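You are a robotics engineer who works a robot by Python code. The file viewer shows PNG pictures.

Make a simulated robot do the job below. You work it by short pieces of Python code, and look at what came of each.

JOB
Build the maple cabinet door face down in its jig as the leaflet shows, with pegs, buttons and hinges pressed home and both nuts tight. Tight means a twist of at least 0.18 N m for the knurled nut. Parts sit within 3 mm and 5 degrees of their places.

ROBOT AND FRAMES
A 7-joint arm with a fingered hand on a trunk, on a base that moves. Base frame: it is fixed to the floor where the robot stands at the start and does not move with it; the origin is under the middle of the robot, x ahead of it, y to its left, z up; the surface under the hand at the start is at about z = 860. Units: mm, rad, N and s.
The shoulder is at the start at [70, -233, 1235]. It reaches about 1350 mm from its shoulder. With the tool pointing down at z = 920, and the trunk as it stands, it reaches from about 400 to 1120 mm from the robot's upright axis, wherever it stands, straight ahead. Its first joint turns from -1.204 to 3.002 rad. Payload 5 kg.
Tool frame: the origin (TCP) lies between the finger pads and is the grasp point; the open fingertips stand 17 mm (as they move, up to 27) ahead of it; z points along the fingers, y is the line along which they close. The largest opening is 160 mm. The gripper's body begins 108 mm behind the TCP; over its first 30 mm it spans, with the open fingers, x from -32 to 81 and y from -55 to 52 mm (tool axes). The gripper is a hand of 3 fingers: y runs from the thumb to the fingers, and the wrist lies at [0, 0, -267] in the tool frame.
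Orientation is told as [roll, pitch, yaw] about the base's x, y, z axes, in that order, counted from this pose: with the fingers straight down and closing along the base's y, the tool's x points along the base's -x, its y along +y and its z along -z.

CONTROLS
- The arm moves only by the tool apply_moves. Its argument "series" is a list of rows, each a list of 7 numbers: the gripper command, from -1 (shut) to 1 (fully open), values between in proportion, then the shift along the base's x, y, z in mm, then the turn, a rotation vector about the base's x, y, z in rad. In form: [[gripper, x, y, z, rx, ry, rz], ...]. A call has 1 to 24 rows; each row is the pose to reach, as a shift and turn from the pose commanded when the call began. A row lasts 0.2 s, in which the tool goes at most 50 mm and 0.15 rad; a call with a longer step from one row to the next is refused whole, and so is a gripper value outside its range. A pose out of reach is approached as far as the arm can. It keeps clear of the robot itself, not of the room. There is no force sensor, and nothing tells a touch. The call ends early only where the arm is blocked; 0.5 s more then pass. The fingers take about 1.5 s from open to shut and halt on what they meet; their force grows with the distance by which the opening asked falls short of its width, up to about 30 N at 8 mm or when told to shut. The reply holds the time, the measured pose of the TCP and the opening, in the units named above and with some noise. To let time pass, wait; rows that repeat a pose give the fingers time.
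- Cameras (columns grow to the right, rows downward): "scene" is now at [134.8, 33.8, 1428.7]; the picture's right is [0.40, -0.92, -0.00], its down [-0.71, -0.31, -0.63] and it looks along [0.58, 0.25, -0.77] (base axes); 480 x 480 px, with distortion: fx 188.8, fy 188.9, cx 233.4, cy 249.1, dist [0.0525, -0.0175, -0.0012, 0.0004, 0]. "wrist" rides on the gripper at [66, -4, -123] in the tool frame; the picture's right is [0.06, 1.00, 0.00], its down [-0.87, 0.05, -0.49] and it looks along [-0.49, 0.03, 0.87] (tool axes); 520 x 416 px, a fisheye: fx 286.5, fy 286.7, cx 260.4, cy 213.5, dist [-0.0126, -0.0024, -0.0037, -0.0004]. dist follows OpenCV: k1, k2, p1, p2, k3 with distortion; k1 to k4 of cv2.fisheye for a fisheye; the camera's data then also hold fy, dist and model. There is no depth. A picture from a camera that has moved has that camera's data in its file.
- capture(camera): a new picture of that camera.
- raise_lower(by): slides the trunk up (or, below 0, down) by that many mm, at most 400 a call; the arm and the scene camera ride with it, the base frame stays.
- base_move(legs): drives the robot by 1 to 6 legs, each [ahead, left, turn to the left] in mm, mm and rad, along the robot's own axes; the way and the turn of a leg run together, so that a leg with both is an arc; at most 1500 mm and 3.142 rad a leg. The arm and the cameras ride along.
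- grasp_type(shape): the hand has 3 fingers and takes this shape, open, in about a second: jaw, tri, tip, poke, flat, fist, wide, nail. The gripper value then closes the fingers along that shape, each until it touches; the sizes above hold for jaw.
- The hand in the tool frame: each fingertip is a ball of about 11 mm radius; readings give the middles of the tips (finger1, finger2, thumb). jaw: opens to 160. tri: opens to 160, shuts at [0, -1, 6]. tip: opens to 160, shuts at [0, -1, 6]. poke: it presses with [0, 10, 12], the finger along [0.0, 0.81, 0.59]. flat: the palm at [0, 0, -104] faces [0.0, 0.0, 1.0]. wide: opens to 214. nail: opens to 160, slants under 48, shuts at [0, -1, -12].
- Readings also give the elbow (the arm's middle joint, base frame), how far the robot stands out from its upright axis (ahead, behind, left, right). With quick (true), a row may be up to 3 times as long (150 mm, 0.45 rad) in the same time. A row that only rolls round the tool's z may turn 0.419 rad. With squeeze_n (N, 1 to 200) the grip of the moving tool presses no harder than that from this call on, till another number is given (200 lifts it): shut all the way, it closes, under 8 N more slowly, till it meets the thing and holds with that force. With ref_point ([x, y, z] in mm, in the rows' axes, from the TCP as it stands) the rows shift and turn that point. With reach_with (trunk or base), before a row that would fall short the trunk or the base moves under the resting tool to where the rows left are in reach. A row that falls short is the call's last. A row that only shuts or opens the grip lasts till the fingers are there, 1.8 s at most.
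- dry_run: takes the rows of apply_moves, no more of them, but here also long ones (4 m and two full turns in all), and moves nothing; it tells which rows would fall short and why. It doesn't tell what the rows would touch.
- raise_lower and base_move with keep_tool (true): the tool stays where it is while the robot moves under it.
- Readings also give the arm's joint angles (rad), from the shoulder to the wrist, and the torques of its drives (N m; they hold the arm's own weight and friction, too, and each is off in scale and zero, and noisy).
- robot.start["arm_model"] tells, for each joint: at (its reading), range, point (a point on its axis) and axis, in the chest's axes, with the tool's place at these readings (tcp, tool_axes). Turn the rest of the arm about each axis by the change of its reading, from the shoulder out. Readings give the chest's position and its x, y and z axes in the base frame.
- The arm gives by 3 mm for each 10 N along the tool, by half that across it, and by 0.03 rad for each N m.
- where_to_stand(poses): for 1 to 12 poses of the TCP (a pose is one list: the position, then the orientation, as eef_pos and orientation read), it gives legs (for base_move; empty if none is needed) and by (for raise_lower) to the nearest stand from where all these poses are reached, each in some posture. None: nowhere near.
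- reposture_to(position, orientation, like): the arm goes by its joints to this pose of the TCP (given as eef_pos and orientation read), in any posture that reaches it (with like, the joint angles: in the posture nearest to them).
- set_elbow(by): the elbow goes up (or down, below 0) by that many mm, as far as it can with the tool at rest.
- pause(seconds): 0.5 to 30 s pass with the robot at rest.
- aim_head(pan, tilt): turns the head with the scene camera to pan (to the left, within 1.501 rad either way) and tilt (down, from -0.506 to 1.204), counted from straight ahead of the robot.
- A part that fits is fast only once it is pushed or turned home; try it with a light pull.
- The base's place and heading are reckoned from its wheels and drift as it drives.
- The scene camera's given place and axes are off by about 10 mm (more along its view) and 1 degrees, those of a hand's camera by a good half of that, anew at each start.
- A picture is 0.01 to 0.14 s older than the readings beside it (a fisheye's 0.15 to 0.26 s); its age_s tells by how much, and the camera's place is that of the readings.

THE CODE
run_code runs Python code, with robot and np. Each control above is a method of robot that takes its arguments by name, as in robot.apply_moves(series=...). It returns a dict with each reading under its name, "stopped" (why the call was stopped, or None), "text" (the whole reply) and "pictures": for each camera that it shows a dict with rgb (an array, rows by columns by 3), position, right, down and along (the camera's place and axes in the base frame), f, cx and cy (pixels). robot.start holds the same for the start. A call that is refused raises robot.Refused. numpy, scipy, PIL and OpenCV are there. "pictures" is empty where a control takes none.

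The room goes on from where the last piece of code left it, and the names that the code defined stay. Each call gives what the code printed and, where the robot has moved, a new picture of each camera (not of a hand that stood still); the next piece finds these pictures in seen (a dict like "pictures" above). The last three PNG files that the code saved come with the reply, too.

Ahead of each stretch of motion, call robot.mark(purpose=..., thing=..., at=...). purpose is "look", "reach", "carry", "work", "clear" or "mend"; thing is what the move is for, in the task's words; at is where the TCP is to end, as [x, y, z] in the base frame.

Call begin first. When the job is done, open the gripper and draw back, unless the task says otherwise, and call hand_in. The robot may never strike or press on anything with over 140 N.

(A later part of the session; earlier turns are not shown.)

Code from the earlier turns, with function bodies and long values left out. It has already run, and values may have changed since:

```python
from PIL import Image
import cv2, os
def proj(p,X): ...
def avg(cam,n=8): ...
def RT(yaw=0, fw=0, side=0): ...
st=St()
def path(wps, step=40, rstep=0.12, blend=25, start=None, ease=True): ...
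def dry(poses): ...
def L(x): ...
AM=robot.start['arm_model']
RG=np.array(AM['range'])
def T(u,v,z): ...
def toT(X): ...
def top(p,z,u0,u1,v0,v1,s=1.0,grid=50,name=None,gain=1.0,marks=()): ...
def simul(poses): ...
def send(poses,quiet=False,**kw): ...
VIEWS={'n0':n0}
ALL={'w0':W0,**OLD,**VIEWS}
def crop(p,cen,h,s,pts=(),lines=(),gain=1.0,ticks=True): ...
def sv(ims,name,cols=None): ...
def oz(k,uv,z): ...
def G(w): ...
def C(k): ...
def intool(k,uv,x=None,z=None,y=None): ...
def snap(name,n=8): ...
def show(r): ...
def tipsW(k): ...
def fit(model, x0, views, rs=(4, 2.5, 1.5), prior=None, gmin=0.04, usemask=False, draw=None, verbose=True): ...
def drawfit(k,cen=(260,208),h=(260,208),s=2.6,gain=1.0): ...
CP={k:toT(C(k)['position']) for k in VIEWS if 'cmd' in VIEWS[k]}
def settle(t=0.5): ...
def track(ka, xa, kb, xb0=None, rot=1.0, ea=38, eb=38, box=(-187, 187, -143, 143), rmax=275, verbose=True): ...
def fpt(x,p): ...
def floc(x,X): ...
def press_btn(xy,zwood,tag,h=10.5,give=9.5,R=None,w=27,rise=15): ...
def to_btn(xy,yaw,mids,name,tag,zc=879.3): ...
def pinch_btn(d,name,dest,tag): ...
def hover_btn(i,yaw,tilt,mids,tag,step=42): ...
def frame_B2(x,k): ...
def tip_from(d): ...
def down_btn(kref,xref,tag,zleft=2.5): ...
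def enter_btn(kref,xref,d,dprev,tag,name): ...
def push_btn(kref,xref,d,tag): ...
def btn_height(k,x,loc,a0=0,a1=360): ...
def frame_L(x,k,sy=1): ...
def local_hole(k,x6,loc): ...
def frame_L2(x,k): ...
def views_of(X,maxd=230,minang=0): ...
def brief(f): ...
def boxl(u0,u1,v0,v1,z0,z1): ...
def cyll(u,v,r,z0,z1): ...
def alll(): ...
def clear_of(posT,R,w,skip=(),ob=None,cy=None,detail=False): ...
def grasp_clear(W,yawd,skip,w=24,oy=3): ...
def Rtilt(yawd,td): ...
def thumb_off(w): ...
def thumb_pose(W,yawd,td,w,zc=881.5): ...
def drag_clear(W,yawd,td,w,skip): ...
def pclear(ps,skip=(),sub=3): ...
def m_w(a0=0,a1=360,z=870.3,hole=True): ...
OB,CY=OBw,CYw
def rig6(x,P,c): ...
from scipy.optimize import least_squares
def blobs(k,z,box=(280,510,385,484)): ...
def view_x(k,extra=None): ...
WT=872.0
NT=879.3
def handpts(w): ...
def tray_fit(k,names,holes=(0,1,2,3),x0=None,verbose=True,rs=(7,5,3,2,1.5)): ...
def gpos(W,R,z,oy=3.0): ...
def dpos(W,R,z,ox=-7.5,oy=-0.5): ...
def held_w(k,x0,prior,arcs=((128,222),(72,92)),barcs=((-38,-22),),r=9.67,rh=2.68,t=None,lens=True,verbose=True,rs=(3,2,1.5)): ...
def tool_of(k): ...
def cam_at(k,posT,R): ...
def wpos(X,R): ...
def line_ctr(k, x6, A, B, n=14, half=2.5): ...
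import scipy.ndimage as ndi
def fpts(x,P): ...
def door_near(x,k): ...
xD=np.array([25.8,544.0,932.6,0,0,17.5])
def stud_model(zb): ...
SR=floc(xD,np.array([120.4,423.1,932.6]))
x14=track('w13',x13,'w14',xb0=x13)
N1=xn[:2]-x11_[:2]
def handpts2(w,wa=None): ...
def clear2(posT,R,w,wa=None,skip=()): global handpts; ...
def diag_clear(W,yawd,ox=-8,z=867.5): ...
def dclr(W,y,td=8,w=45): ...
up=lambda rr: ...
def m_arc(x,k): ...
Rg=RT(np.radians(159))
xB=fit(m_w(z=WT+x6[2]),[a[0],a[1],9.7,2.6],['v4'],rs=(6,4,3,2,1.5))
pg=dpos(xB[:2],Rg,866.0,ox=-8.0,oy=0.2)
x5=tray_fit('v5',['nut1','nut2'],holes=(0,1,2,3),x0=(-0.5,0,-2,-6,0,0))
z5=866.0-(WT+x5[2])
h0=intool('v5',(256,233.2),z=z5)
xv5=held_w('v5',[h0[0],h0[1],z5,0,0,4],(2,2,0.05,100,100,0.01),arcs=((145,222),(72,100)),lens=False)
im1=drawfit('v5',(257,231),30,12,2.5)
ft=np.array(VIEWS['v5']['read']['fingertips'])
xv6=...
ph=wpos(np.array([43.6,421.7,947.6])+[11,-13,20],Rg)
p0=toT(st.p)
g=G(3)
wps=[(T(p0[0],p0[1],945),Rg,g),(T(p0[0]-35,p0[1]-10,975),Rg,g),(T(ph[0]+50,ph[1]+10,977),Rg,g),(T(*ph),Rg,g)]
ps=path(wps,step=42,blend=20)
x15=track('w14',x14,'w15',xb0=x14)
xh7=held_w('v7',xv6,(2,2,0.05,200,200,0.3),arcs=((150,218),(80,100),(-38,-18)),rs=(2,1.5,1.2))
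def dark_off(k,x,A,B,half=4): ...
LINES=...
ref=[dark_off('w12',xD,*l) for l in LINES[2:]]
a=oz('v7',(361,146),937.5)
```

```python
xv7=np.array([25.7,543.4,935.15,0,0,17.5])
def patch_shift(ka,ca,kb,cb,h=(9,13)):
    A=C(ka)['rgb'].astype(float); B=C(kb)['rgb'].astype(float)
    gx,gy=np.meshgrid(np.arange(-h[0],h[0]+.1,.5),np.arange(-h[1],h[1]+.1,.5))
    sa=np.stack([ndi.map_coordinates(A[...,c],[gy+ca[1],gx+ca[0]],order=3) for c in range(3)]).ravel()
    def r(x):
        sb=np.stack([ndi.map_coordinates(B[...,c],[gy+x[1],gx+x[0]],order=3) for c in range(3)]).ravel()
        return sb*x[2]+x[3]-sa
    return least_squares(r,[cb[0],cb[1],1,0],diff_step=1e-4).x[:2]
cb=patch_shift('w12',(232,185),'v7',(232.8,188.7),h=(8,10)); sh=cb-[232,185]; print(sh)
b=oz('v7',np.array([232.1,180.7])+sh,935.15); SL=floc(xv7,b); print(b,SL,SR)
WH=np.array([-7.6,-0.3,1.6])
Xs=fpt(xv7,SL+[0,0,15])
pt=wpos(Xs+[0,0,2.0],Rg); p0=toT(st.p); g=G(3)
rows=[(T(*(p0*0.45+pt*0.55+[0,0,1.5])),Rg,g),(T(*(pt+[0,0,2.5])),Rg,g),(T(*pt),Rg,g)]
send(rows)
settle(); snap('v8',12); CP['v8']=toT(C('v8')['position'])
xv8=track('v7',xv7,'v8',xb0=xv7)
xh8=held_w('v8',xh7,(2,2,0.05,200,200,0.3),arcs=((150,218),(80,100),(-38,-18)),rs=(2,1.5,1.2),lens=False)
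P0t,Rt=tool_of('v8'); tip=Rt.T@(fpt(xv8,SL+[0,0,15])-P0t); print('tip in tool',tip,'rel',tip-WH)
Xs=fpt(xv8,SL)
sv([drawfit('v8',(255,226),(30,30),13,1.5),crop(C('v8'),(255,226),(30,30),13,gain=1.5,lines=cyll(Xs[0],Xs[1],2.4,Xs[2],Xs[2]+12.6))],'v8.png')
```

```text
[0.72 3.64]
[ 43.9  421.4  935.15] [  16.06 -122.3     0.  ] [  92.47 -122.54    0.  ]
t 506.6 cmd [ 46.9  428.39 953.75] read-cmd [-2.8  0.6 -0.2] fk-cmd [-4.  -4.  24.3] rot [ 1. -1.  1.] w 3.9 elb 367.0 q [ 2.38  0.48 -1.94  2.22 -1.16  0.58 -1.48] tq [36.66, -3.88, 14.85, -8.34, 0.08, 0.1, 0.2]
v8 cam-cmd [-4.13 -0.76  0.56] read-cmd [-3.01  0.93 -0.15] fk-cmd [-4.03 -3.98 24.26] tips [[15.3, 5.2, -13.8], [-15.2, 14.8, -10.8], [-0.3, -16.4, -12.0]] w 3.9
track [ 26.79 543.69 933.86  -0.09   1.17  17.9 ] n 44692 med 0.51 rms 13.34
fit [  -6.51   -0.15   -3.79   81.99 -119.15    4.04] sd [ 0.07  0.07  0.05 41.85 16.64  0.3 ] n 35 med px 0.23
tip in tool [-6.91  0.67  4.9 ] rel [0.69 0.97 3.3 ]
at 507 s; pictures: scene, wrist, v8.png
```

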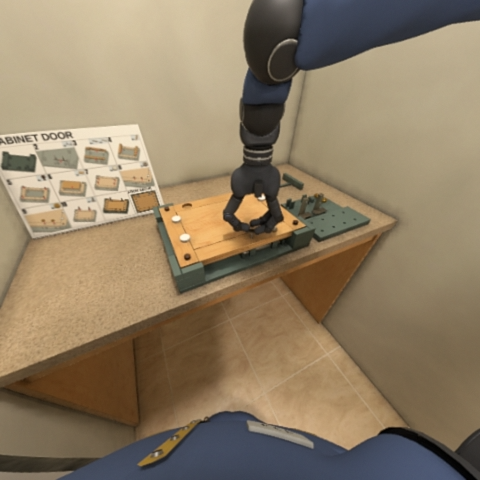

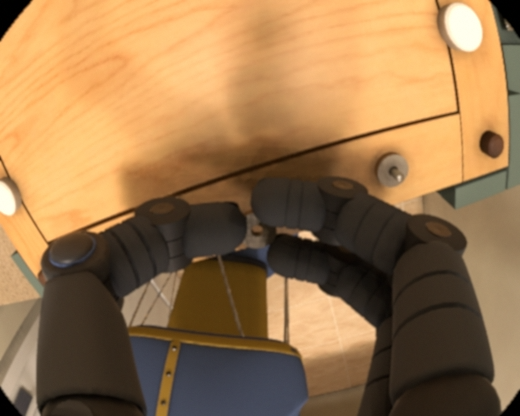

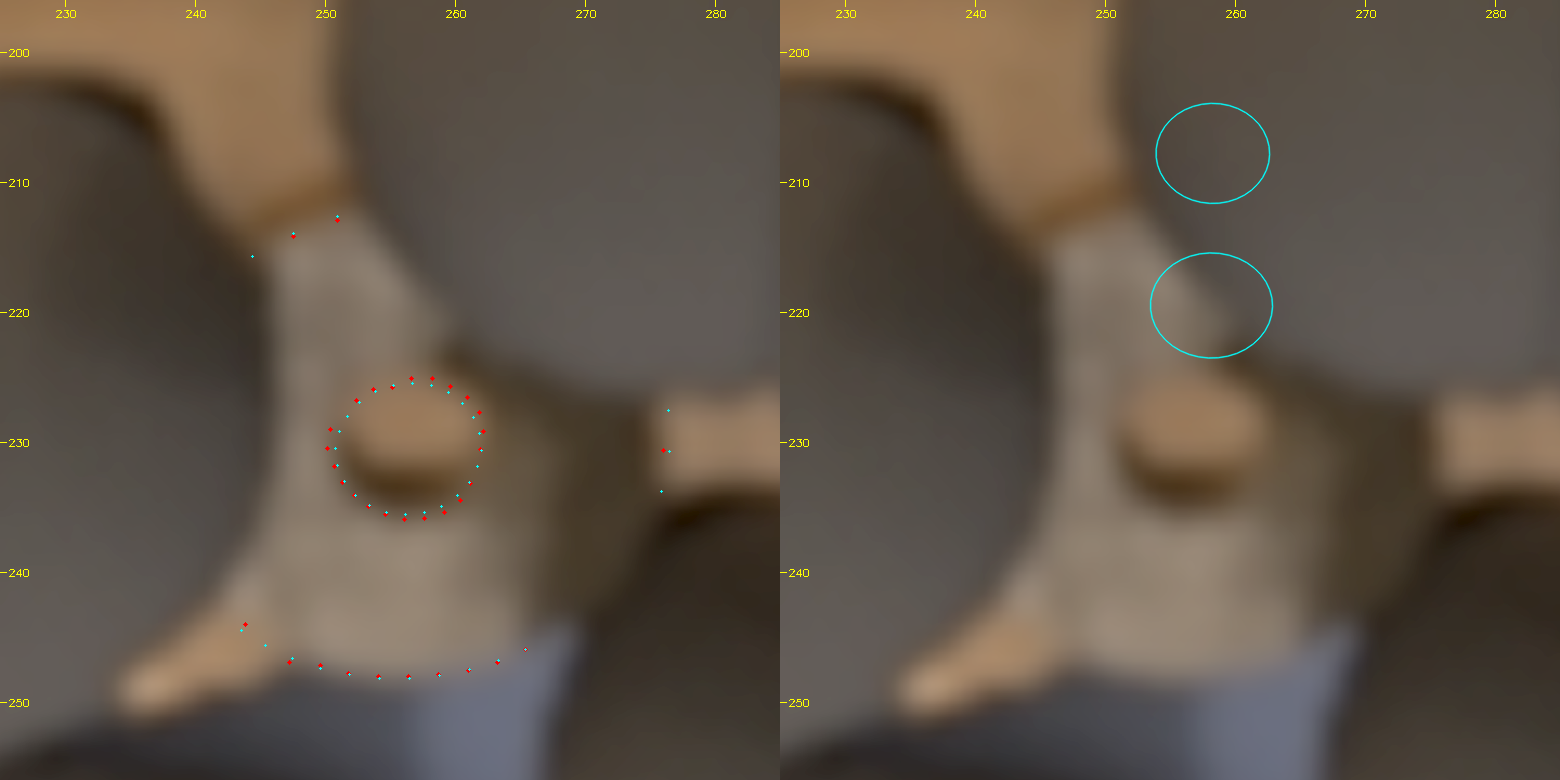

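```python
d=Rt@np.array([0.55,0.9,0]); p0=toT(st.p); g=G(3)
send([(T(*(p0+d+[0,0,-z])),Rg,g) for z in (1.8,5,8.7)])
settle(); snap('v9',12); CP['v9']=toT(C('v9')['position'])
xv9=track('v8',xv8,'v9',xb0=xv8)
P0t,Rt=tool_of('v9'); tip=Rt.T@(fpt(xv9,SL+[0,0,15])-P0t); print('tip in tool',tip,'rel',tip-WH)
Xs=fpt(xv9,SL)
sv([crop(C('v9'),(255,226),(30,30),13,gain=1.5),crop(C('v9'),(255,226),(30,30),13,gain=1.5,lines=cyll(Xs[0],Xs[1],2.4,Xs[2],Xs[2]+12.6))],'v9.png')
```

```text
t 508.2 cmd [ 47.94 428.58 945.05] read-cmd [-2.   0.6  2.1] fk-cmd [-4.1 -3.  25.9] rot [1. 1. 3.] w 4.0 elb 366.0 q [ 2.37  0.48 -1.94  2.23 -1.16  0.56 -1.48] tq [36.56, -3.78, 14.12, -8.02, -0.05, -0.29, 0.21]
v9 cam-cmd [-3.65  0.72  1.46] read-cmd [-2.13  0.48  1.55] fk-cmd [-4.23 -3.21 24.93] tips [[15.3, 5.2, -13.8], [-15.2, 14.8, -10.8], [-0.3, -16.4, -12.0]] w 4.0
track [ 26.68 543.33 933.28  -0.41   0.94  18.07] n 43212 med 0.32 rms 11.53
tip in tool [-7.82 -0.19 -3.26] rel [-0.22  0.11 -4.86]
at 509 s; pictures: scene, wrist, v9.png
```

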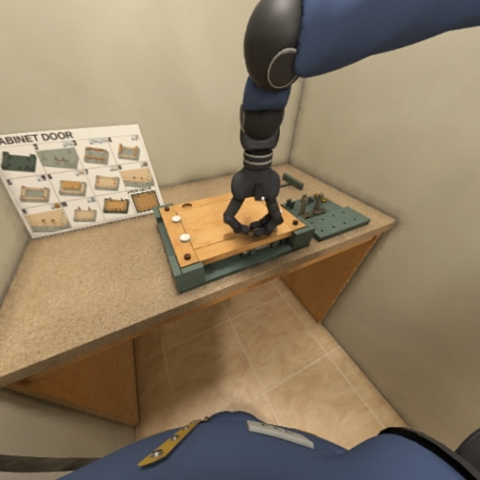

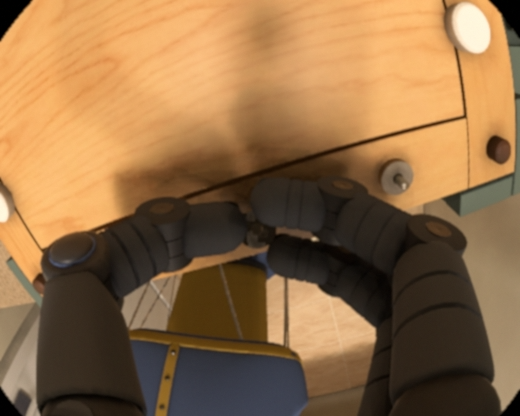

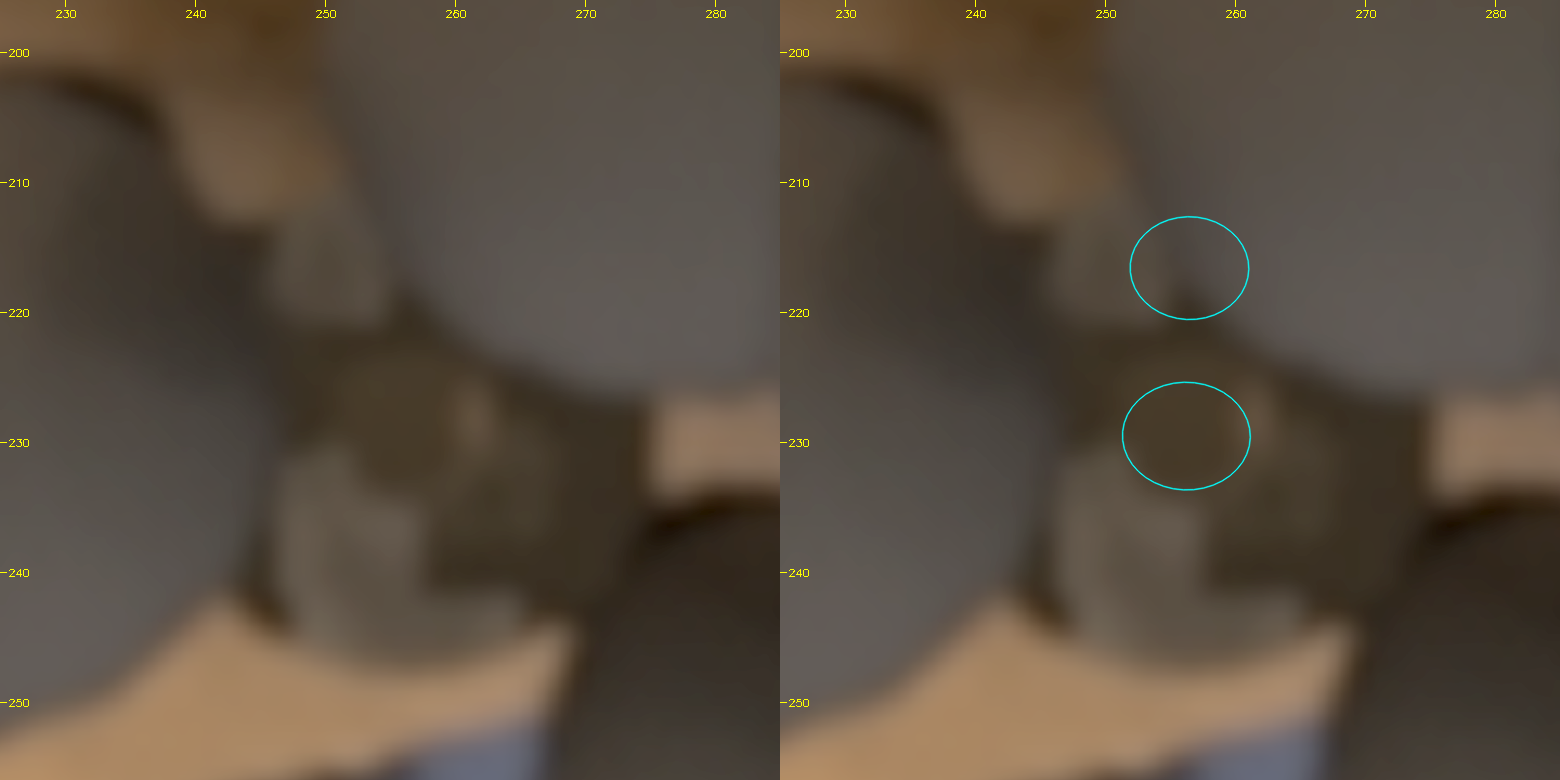

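```python
a=avg('wrist',40)
im=a['rgb'].astype(float)
sub=im[205:255,235:283]
sub=np.clip((sub-30)/(130-30),0,1)*255
big=cv2.resize(sub.astype(np.uint8),None,fx=18,fy=18,interpolation=cv2.INTER_CUBIC)
sc=avg('scene',12); uv=proj(sc,T(44,421,945))
sv([big,crop(sc,uv,(25,25),18,gain=1.5)],'v9e.png')
```

```text
at 509 s; pictures: v9e.png
```

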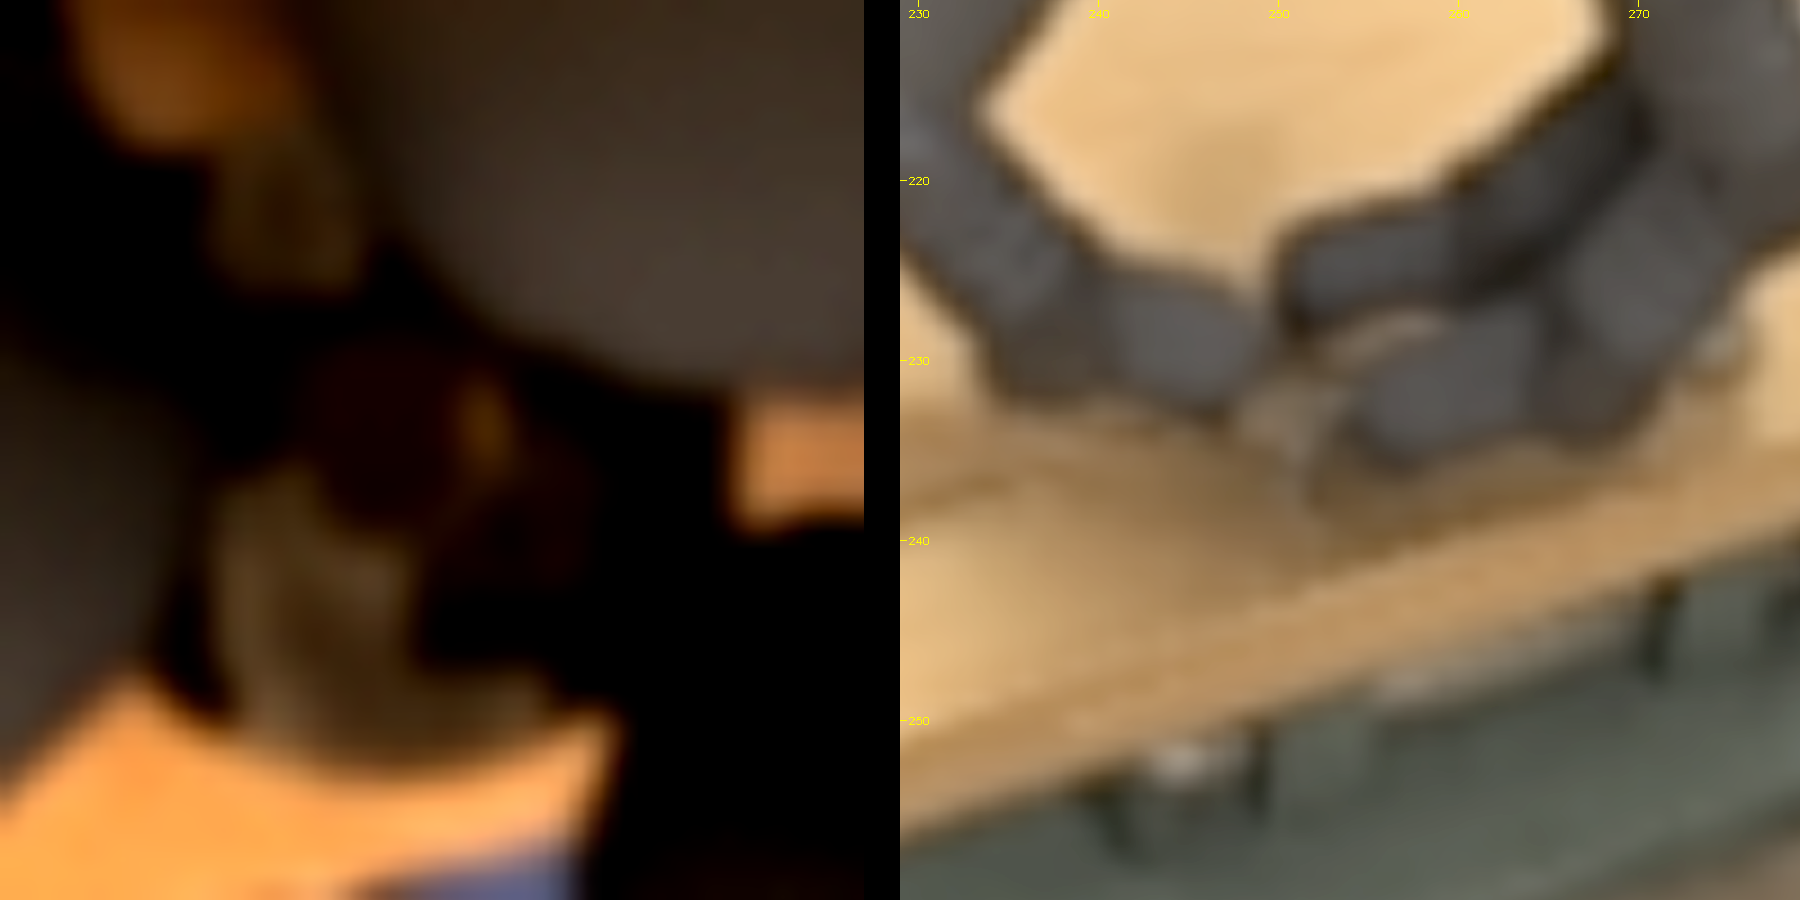

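View /workdir/runs/start0/v9e.png

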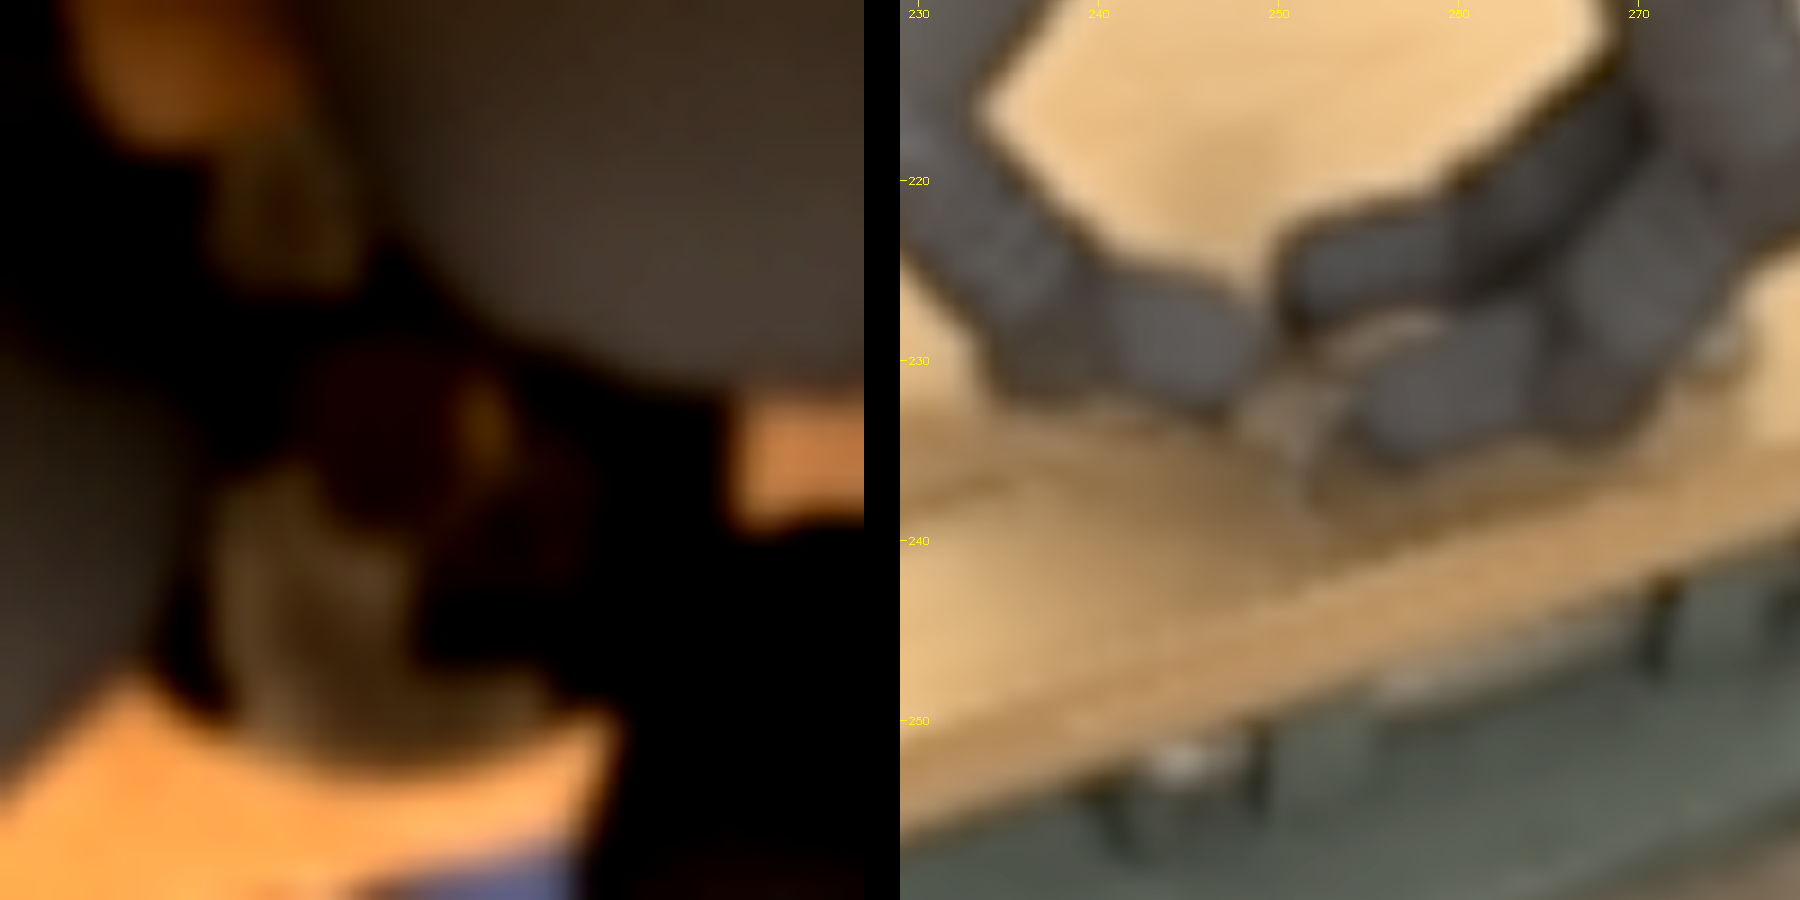

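```python
p0=toT(st.p); g=G(3); d=Rt@np.array([0.0,-0.1,0])
p1=p0+d+[0,0,-8.8]
send([(T(*(p0+d+[0,0,-z])),Rg,g) for z in (2.5,5.5,8.8)])
settle(); snap('v10',12); CP['v10']=toT(C('v10')['position'])
xv10=track('v9',xv9,'v10',xb0=xv9)
Xs=fpt(xv10,SL)
sv([crop(C('v10'),(255,230),(30,30),13,gain=1.7),crop(C('v10'),(255,230),(30,30),13,gain=1.7,lines=cyll(Xs[0],Xs[1],2.4,Xs[2],Xs[2]+12.6))],'v10.png')
```

```text
t 509.5 cmd [ 47.84 428.61 936.25] read-cmd [-2.2 -0.3  0.1] fk-cmd [-4.1 -2.9 25. ] rot [1. 1. 3.] w 4.0 elb 369.0 q [ 2.36  0.48 -1.95  2.23 -1.15  0.55 -1.47] tq [37.6, -3.26, 14.52, -8.46, -0.13, -0.8, 0.21]
v10 cam-cmd [-4.89  0.16 -0.97] read-cmd [-2.21 -0.34  0.15] fk-cmd [-3.8  -2.87 25.08] tips [[15.3, 5.2, -13.8], [-15.2, 14.8, -10.8], [-0.3, -16.4, -12.0]] w 4.0
track [ 26.85 543.37 933.2   -0.07   0.68  18.16] n 39419 med 0.33 rms 10.68
at 510 s; pictures: scene, wrist, v10.png
```

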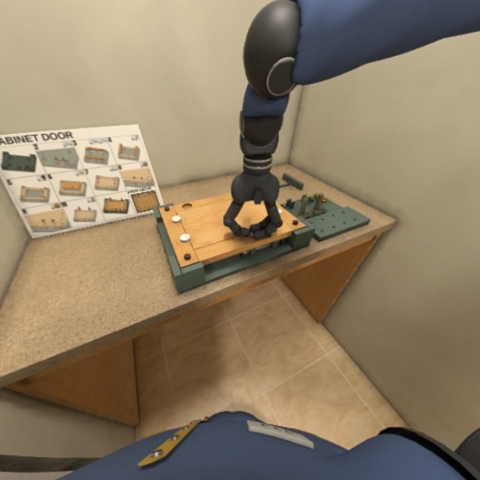

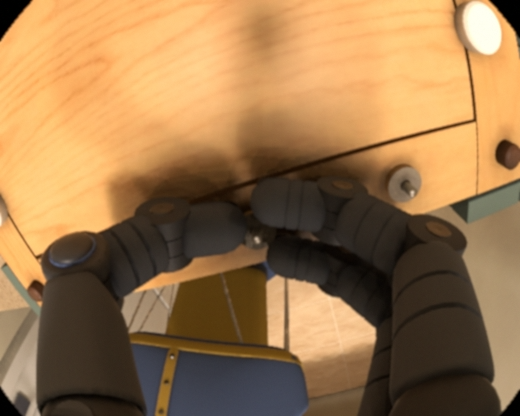

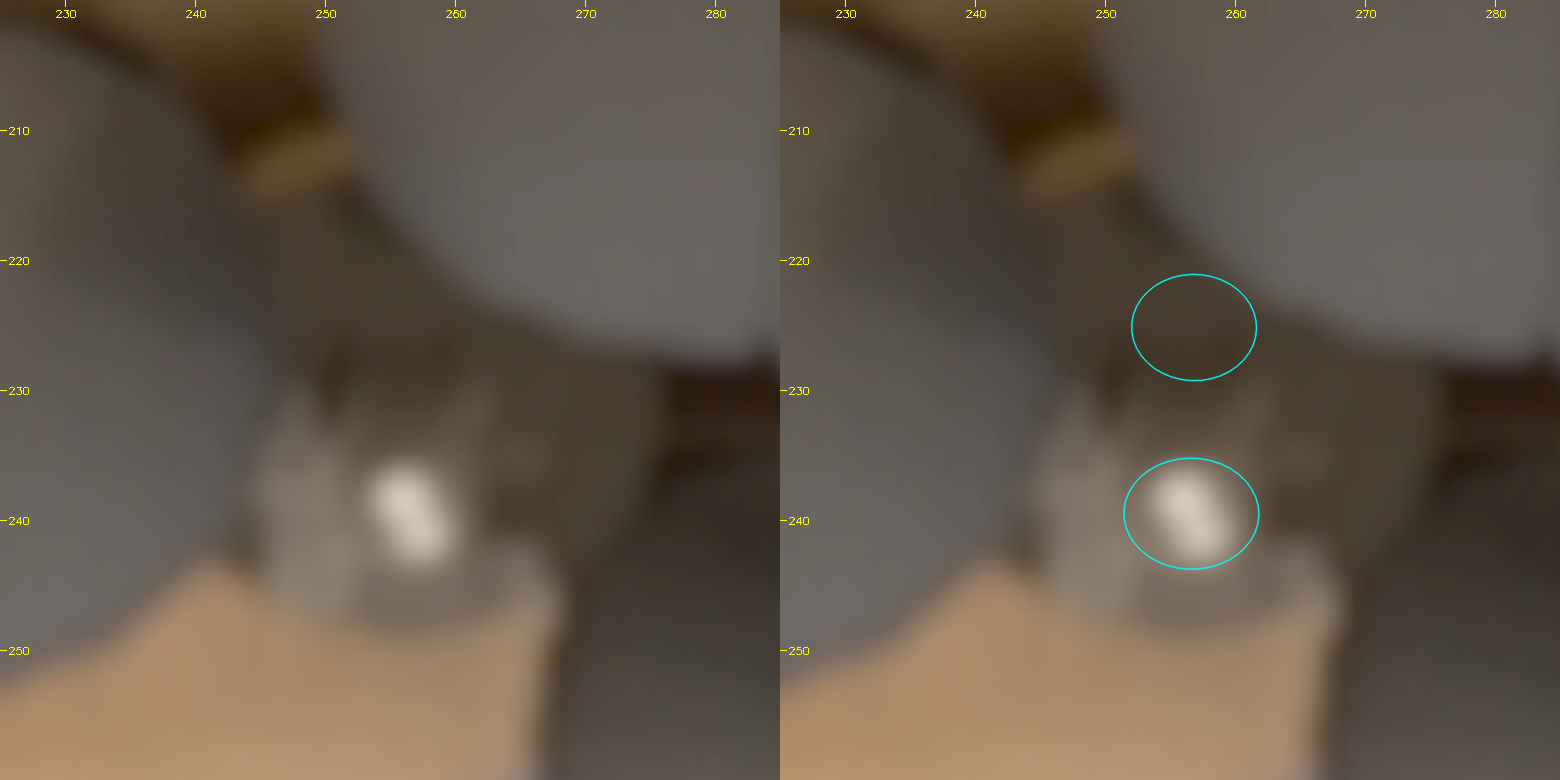

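```python
p1=toT(st.p)
robot.mark(purpose='clear',thing='second washer',at=L(T(*(p1+[0,0,32]))))
send([(T(*p1),Rg,G(22))],quiet=True,squeeze_n=200)
send([(T(*(p1+[0,0,12])),Rg,G(26)),(T(*(p1+[0,0,32])),Rg,G(32))])
settle(); snap('v11',12); CP['v11']=toT(C('v11')['position'])
xv11=track('v10',xv10,'v11',xb0=xv10)
ims=[]
for S_ in (SL,SR):
    Xs=fpt(xv11,S_); uv=proj(C('v11'),T(*(Xs+[0,0,5])))
    ims.append(crop(C('v11'),uv,28,12,gain=1.3,lines=cyll(Xs[0],Xs[1],9.7,Xs[2],Xs[2]+4.1)))
sv(ims,'v11.png')
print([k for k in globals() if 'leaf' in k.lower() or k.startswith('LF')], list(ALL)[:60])
```

```text
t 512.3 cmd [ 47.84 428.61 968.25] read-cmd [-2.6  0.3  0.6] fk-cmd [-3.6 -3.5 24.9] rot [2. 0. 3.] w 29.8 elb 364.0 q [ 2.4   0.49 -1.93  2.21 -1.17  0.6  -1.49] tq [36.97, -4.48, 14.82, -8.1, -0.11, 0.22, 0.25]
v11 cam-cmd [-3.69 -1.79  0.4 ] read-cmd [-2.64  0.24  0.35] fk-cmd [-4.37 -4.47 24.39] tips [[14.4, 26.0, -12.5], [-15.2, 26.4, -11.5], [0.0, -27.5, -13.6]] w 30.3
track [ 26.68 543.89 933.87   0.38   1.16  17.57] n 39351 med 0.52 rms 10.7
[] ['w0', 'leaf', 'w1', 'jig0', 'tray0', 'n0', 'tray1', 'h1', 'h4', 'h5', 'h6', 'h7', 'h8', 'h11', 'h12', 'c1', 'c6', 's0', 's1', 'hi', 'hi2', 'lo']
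at 513 s; pictures: scene, wrist, v11.png
```

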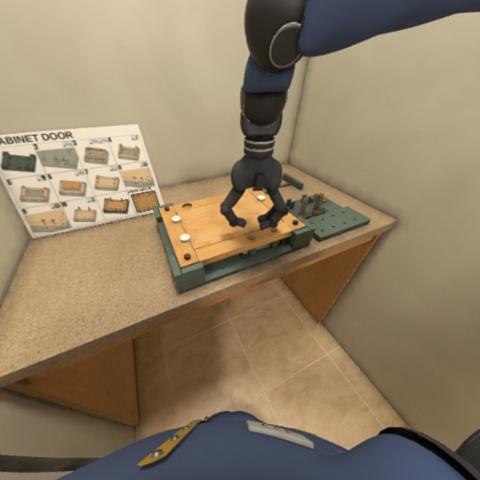

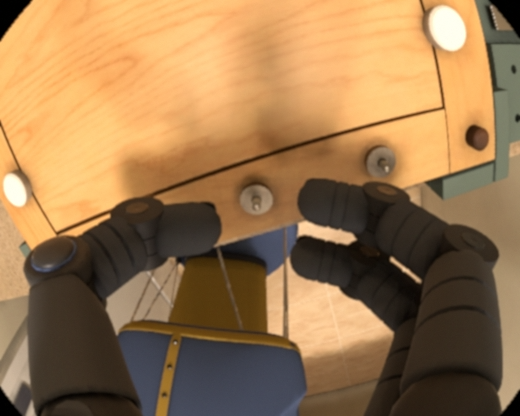

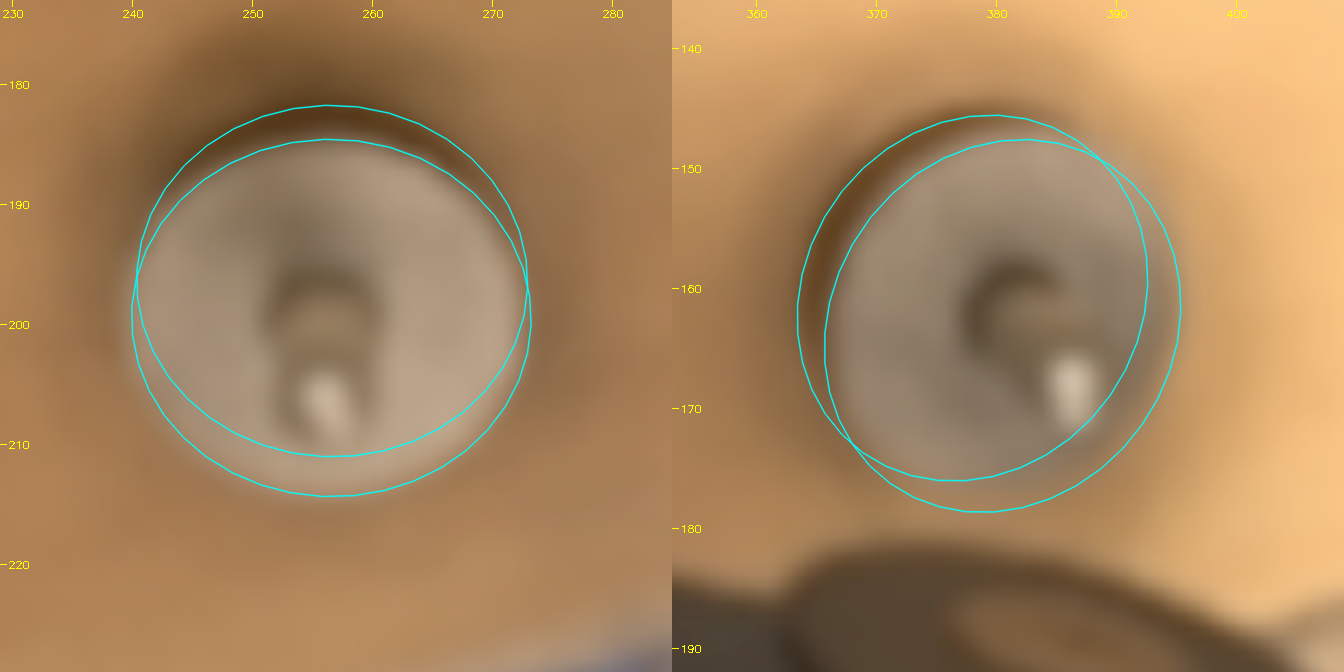

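```python
p=C('leaf')
Image.fromarray(cv2.resize(p['rgb'],None,fx=3.2,fy=3.2,interpolation=cv2.INTER_CUBIC)).save('leafbig.png')
print(AM if len(str(AM))<2500 else RG)
```

```text
{'at': [2.20243, -0.12182, -1.58371, 1.58389, -1.46067, 0.62151, 1.7366], 'range': [[-1.15192, 2.96706], [-0.40143, 2.56563], [-2.56563, 2.56563], [0.03491, 2.51327], [-1.46608, 1.46608], [-2.00713, 2.00713], [-3.00197, 3.00197]], 'point': [[64.9, -144.8, 0.9], [64.9, -232.8, 0.9], [199.5, -212.2, 100.2], [510.1, -126.9, 328.7], [497.4, 298.4, 312.5], [552.1, 307.5, 236.3], [552.5, 307.4, 181.3]], 'axis': [[0.0, -1.0, 0.0004], [0.5938, -0.0003, -0.8046], [0.7987, 0.1218, 0.5893], [-0.595, 0.0131, 0.8036], [0.7974, 0.1348, 0.5882], [-0.1655, 0.9862, -0.0017], [0.0075, -0.0005, -1.0]], 'slides': [False, False, False, False, False, False, False], 'tcp': [554.1, 307.3, -30.5], 'tool_axes': [[-1.0, -0.0004, -0.0075], [-0.0004, 1.0, -0.0005], [0.0075, -0.0005, -1.0]]}
at 513 s; pictures: leafbig.png
```

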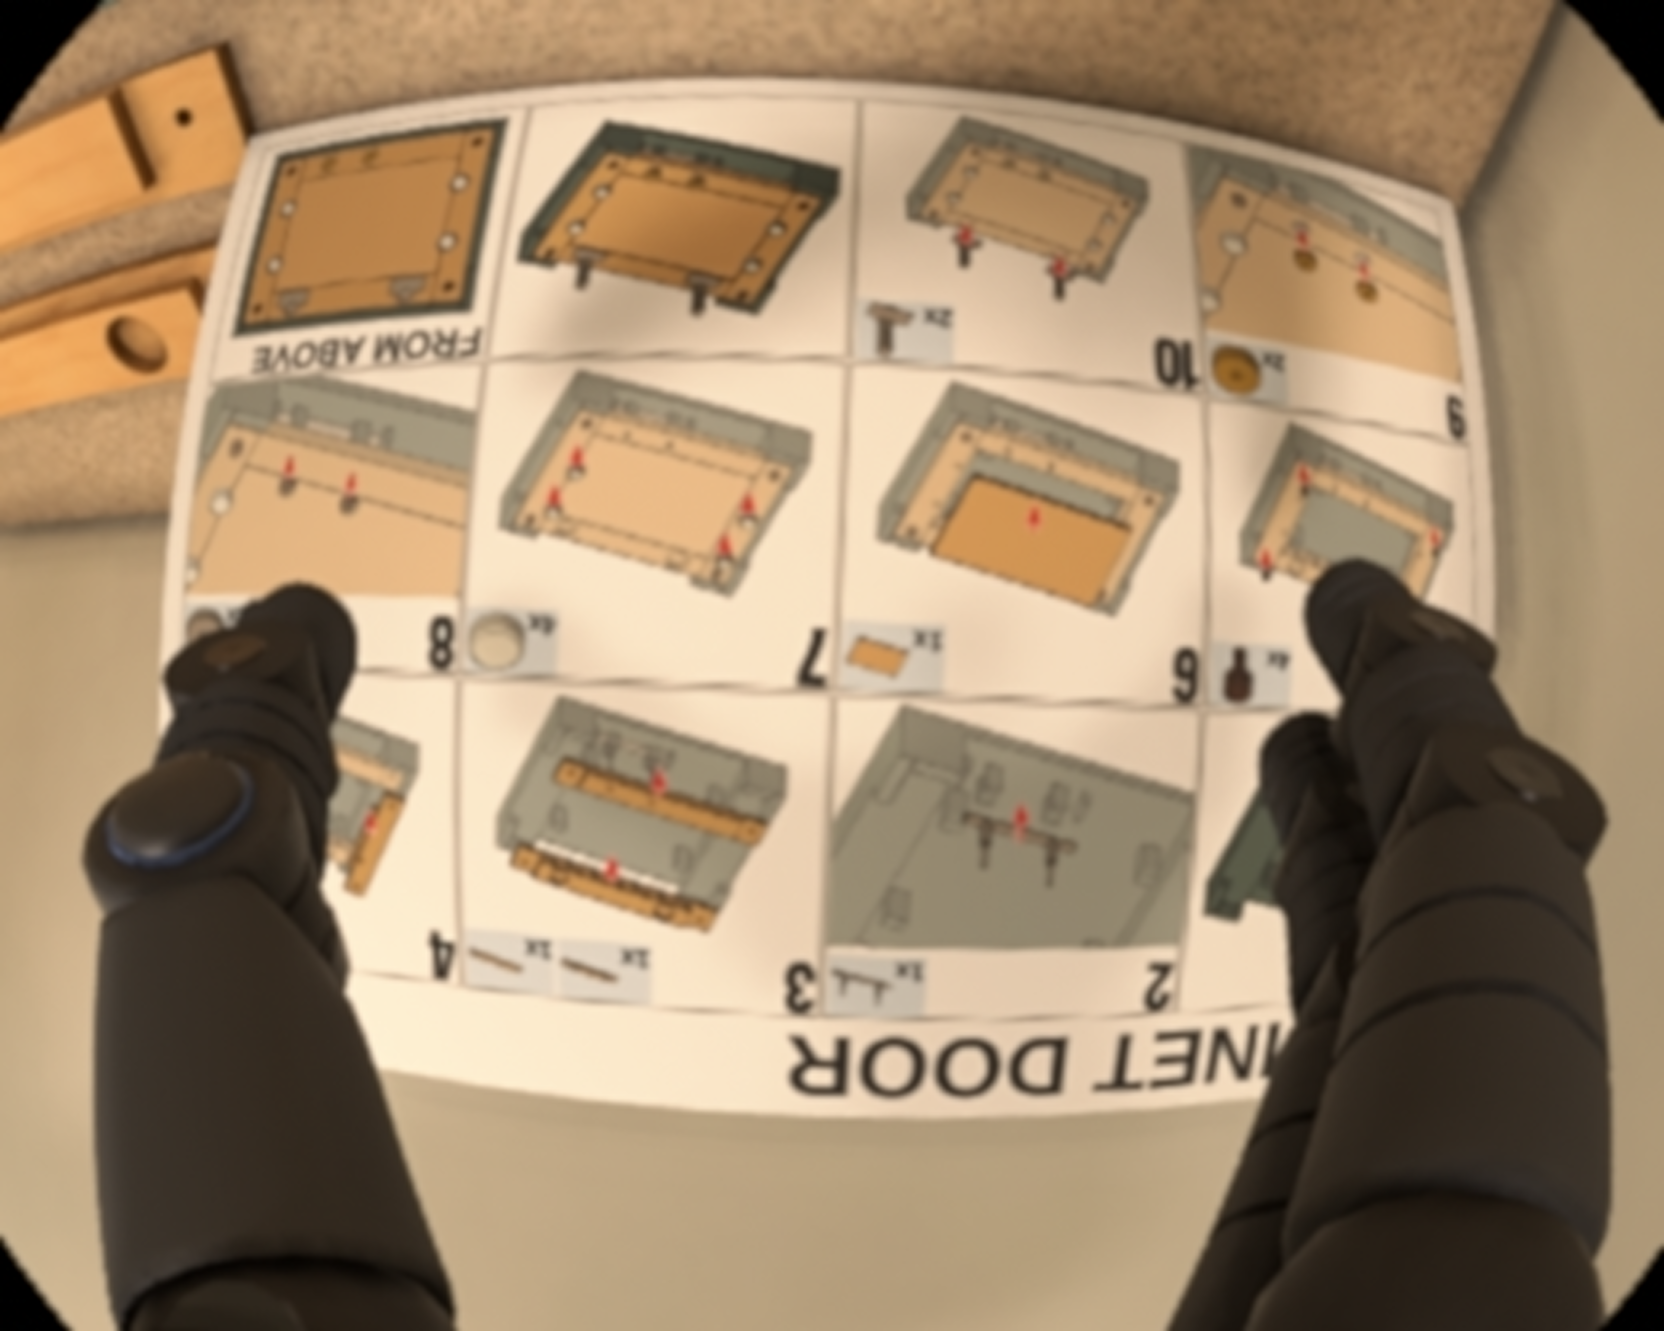

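View /workdir/runs/start0/leafbig.png

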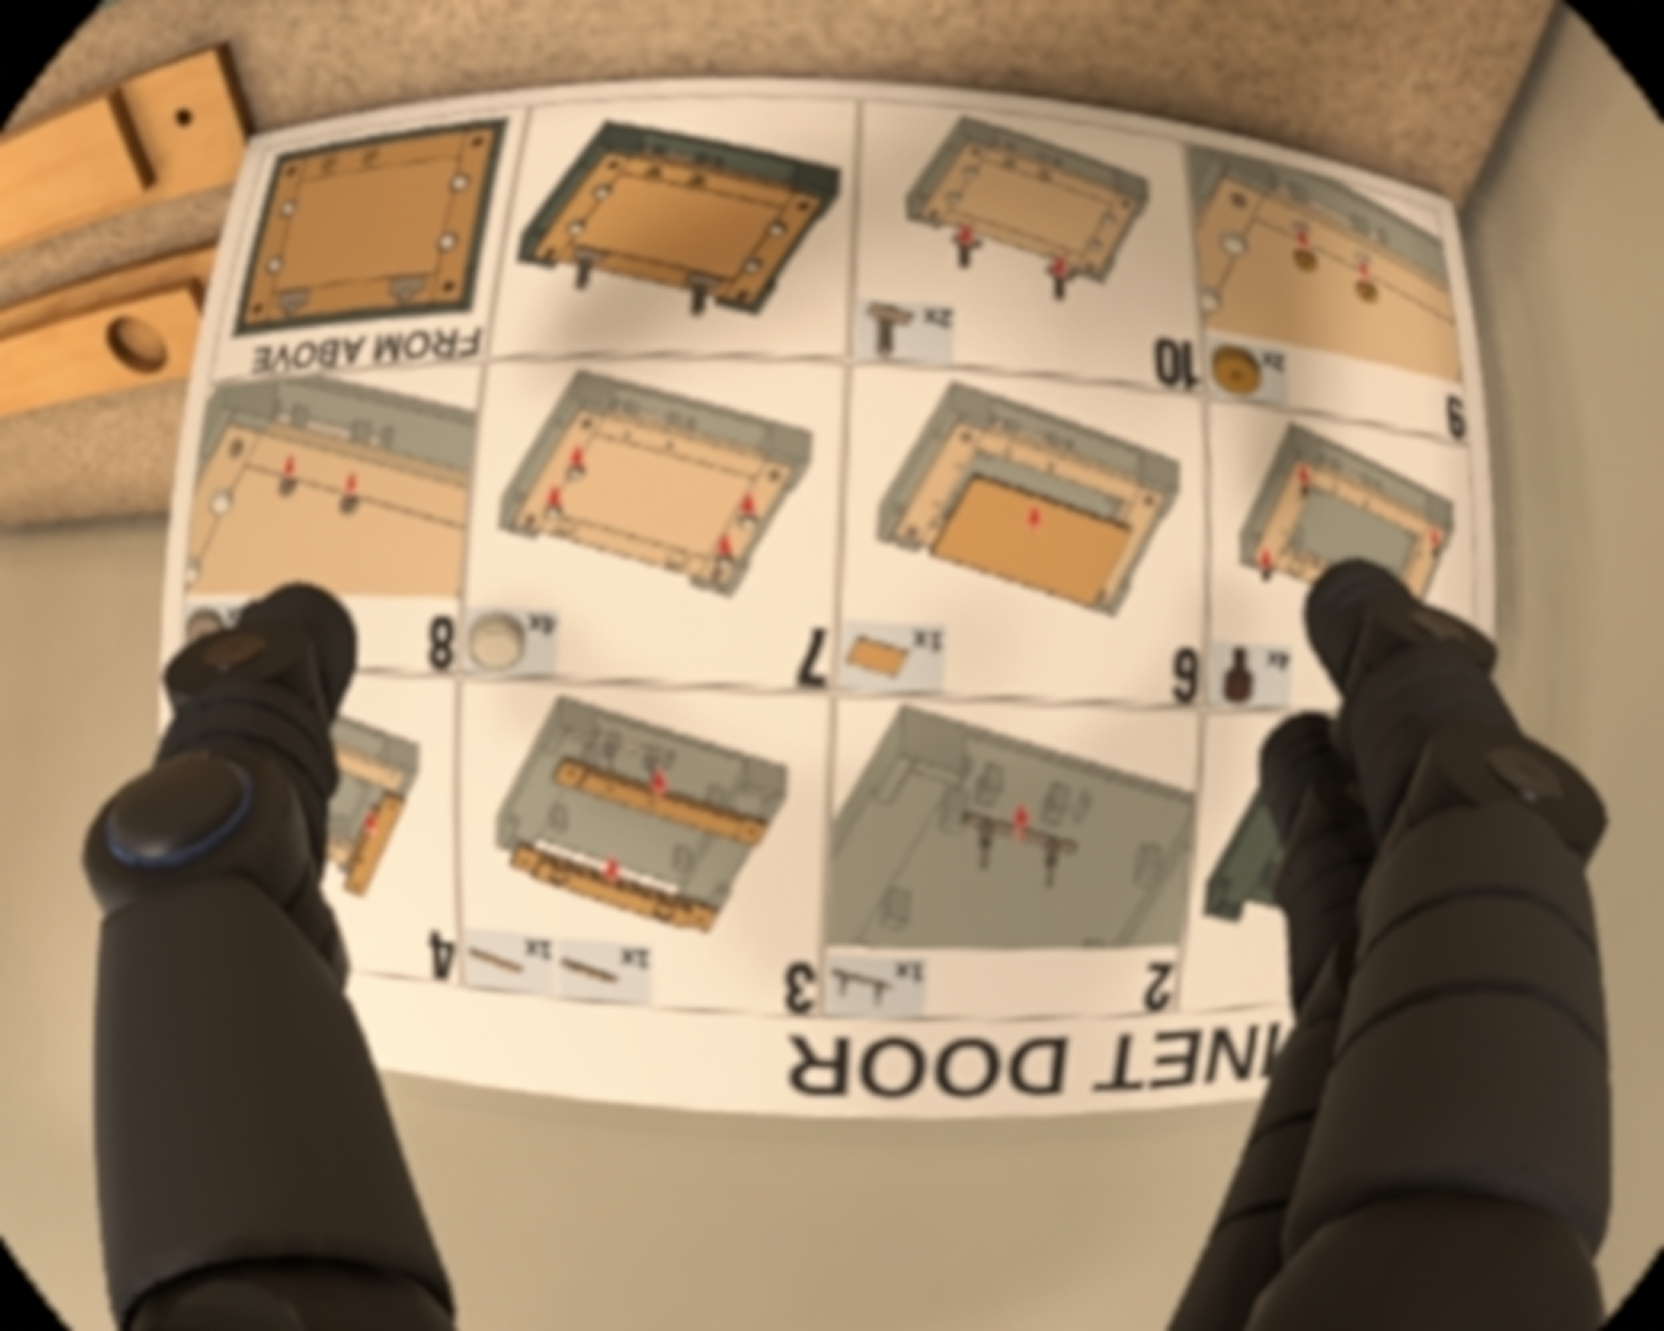

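```python
CY.pop('wB',None)
def vclear(W,yawd,skip,z=867.5,wo=30,wc=15,oy=2.8):
    R=RT(np.radians(yawd)); pos=gpos(W,R,z,oy)
    return min(clear_of(pos,R,wo,skip),clear_of(pos,R,wc,skip))
for y in range(176,200,3): print(y,vclear(N1,y,('nut1',)))
for y in range(120,200,5): print(y,vclear((472.2,609.8),y,('nut1','nut2')))
Rn=RT(np.radians(187))
ph=gpos(N1,Rn,877,2.8); p0=toT(st.p)
wps=[(T(p0[0]+50,p0[1]+20,980),RT(np.radians(163)),G(31)),(T(ph[0]-25,ph[1]-8,980),Rn,G(31)),(T(ph[0],ph[1],945),Rn,G(31)),(T(*ph),Rn,G(31))]
ps=path(wps,step=44,rstep=0.14,blend=20)
print(len(ps),simul(ps),pclear(ps))
print(dry(ps)['text'])
```

```text
176 (np.float64(-4.735648986782159), 'stop', 'th0')
179 (np.float64(-2.317090844968641), 'stop', 'th0')
182 (np.float64(0.0595974004301425), 'stop', 'th0')
185 (np.float64(2.3029362829596174), 'stop', 'th0')
188 (np.float64(3.020031599735008), 'nut2', 'fa0')
191 (np.float64(2.042308639900762), 'nut2', 'fa0')
194 (np.float64(1.1086749396224196), 'nut2', 'fa0')
197 (np.float64(-1.301966893560575), 'arm2', 'th1')
120 (np.float64(26.981462357938437), 'stop', 'th0')
125 (np.float64(24.799147485486536), 'stop', 'th0')
130 (np.float64(22.361146282295525), 'stop', 'th0')
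135 (np.float64(19.707328914893814), 'stop', 'th0')
140 (np.float64(16.775651099281532), 'stop', 'th0')
145 (np.float64(13.63760161818621), 'stop', 'th0')
150 (np.float64(10.361617595605392), 'stop', 'th0')
155 (np.float64(6.8679958439840405), 'stop', 'th0')
160 (np.float64(3.2539380247186234), 'stop', 'th0')
165 (np.float64(-0.36296226385965547), 'stop', 'th0')
170 (np.float64(-4.115796956762038), 'stop', 'th0')
175 (np.float64(-8.042078284180436), 'stop', 'th0')
180 (np.float64(-11.993774225170188), 'stop', 'th0')
185 (np.float64(-12.699999999999978), 'stop', 'th0')
190 (np.float64(-12.699999999999978), 'stop', 'th0')
195 (np.float64(-12.616666666666667), 'stop', 'th0')
14 (array([ 2.26,  0.62, -2.43,  1.52, -1.19,  0.56, -2.91]), np.float64(444.57754767128563), np.float64(0.004629103556815167)) (np.float64(5.2), 'stop', 'th0', 13)
every row is in reach
fingertips at the last pose, as now bent (base frame): [[713.0, -266.0, 889.0], [686.0, -280.0, 889.0], [675.0, -225.0, 890.0]]
every row is in reach
fingertips at the last pose, as now bent (base frame): [[713.0, -266.0, 889.0], [686.0, -280.0, 889.0], [675.0, -225.0, 890.0]]
at 513 s; pictures: scene, wrist
```

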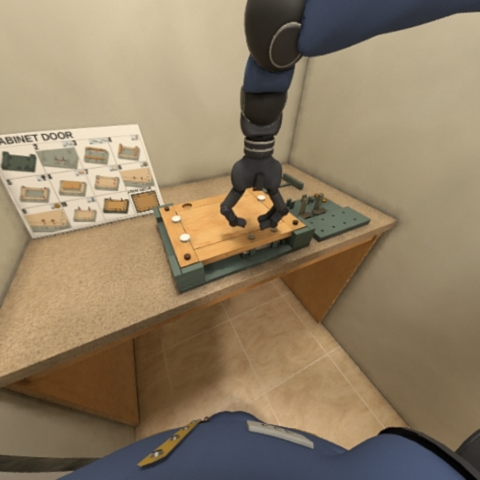

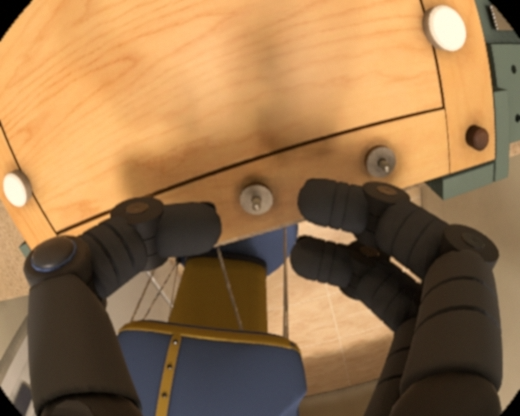

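```python
robot.mark(purpose='reach',thing='first knurled nut',at=L(T(ph[0],ph[1],866)))
send(ps)
settle(); snap('n1',10); CP['n1']=toT(C('n1')['position'])
x6=tray_fit('n1',['nut1','nut2'],holes=(0,1,2,3),x0=(-0.5,0,-1,-6,0,0))
xn=fit(m_w(z=NT+x6[2]),[N1[0]+x6[0],N1[1]+x6[1],12.8,2.6],['n1'],rs=(3,2,1.5))
print(tipsW('n1'))
sv([drawfit('n1',(250,205),(140,100),4.5,1.6)],'n1.png')
```

```text
t 516.4 cmd [467.48 568.38 877.  ] read-cmd [-2.9  1.   2.1] fk-cmd [-5.8 -3.8 29. ] rot [1. 2. 6.] w 30.3 elb 439.0 q [ 2.27  0.61 -2.43  1.53 -1.19  0.56 -2.91] tq [49.18, -12.16, 16.26, -7.71, 0.09, 0.12, 0.21]
n1 cam-cmd [-4.16 -0.69  3.42] read-cmd [-1.42 -1.01  2.1 ] fk-cmd [-5.42 -3.58 29.23] tips [[14.4, 26.0, -12.5], [-15.2, 26.4, -11.5], [0.0, -27.5, -13.6]] w 30.3
fit [ 1.14  0.47 -2.53 -7.2   3.8  -0.26] sd [0.04 0.09 0.15 1.25 2.12 0.54] n 112 med px 0.21
fit [471.21 569.49  12.92   2.69] sd [0.04 0.04 0.04 0.05] n 42 med px 0.16
[[491.45 585.99 889.46]
 [495.63 556.68 888.43]
 [440.24 564.85 890.65]]
at 517 s; pictures: scene, wrist, n1.png
```

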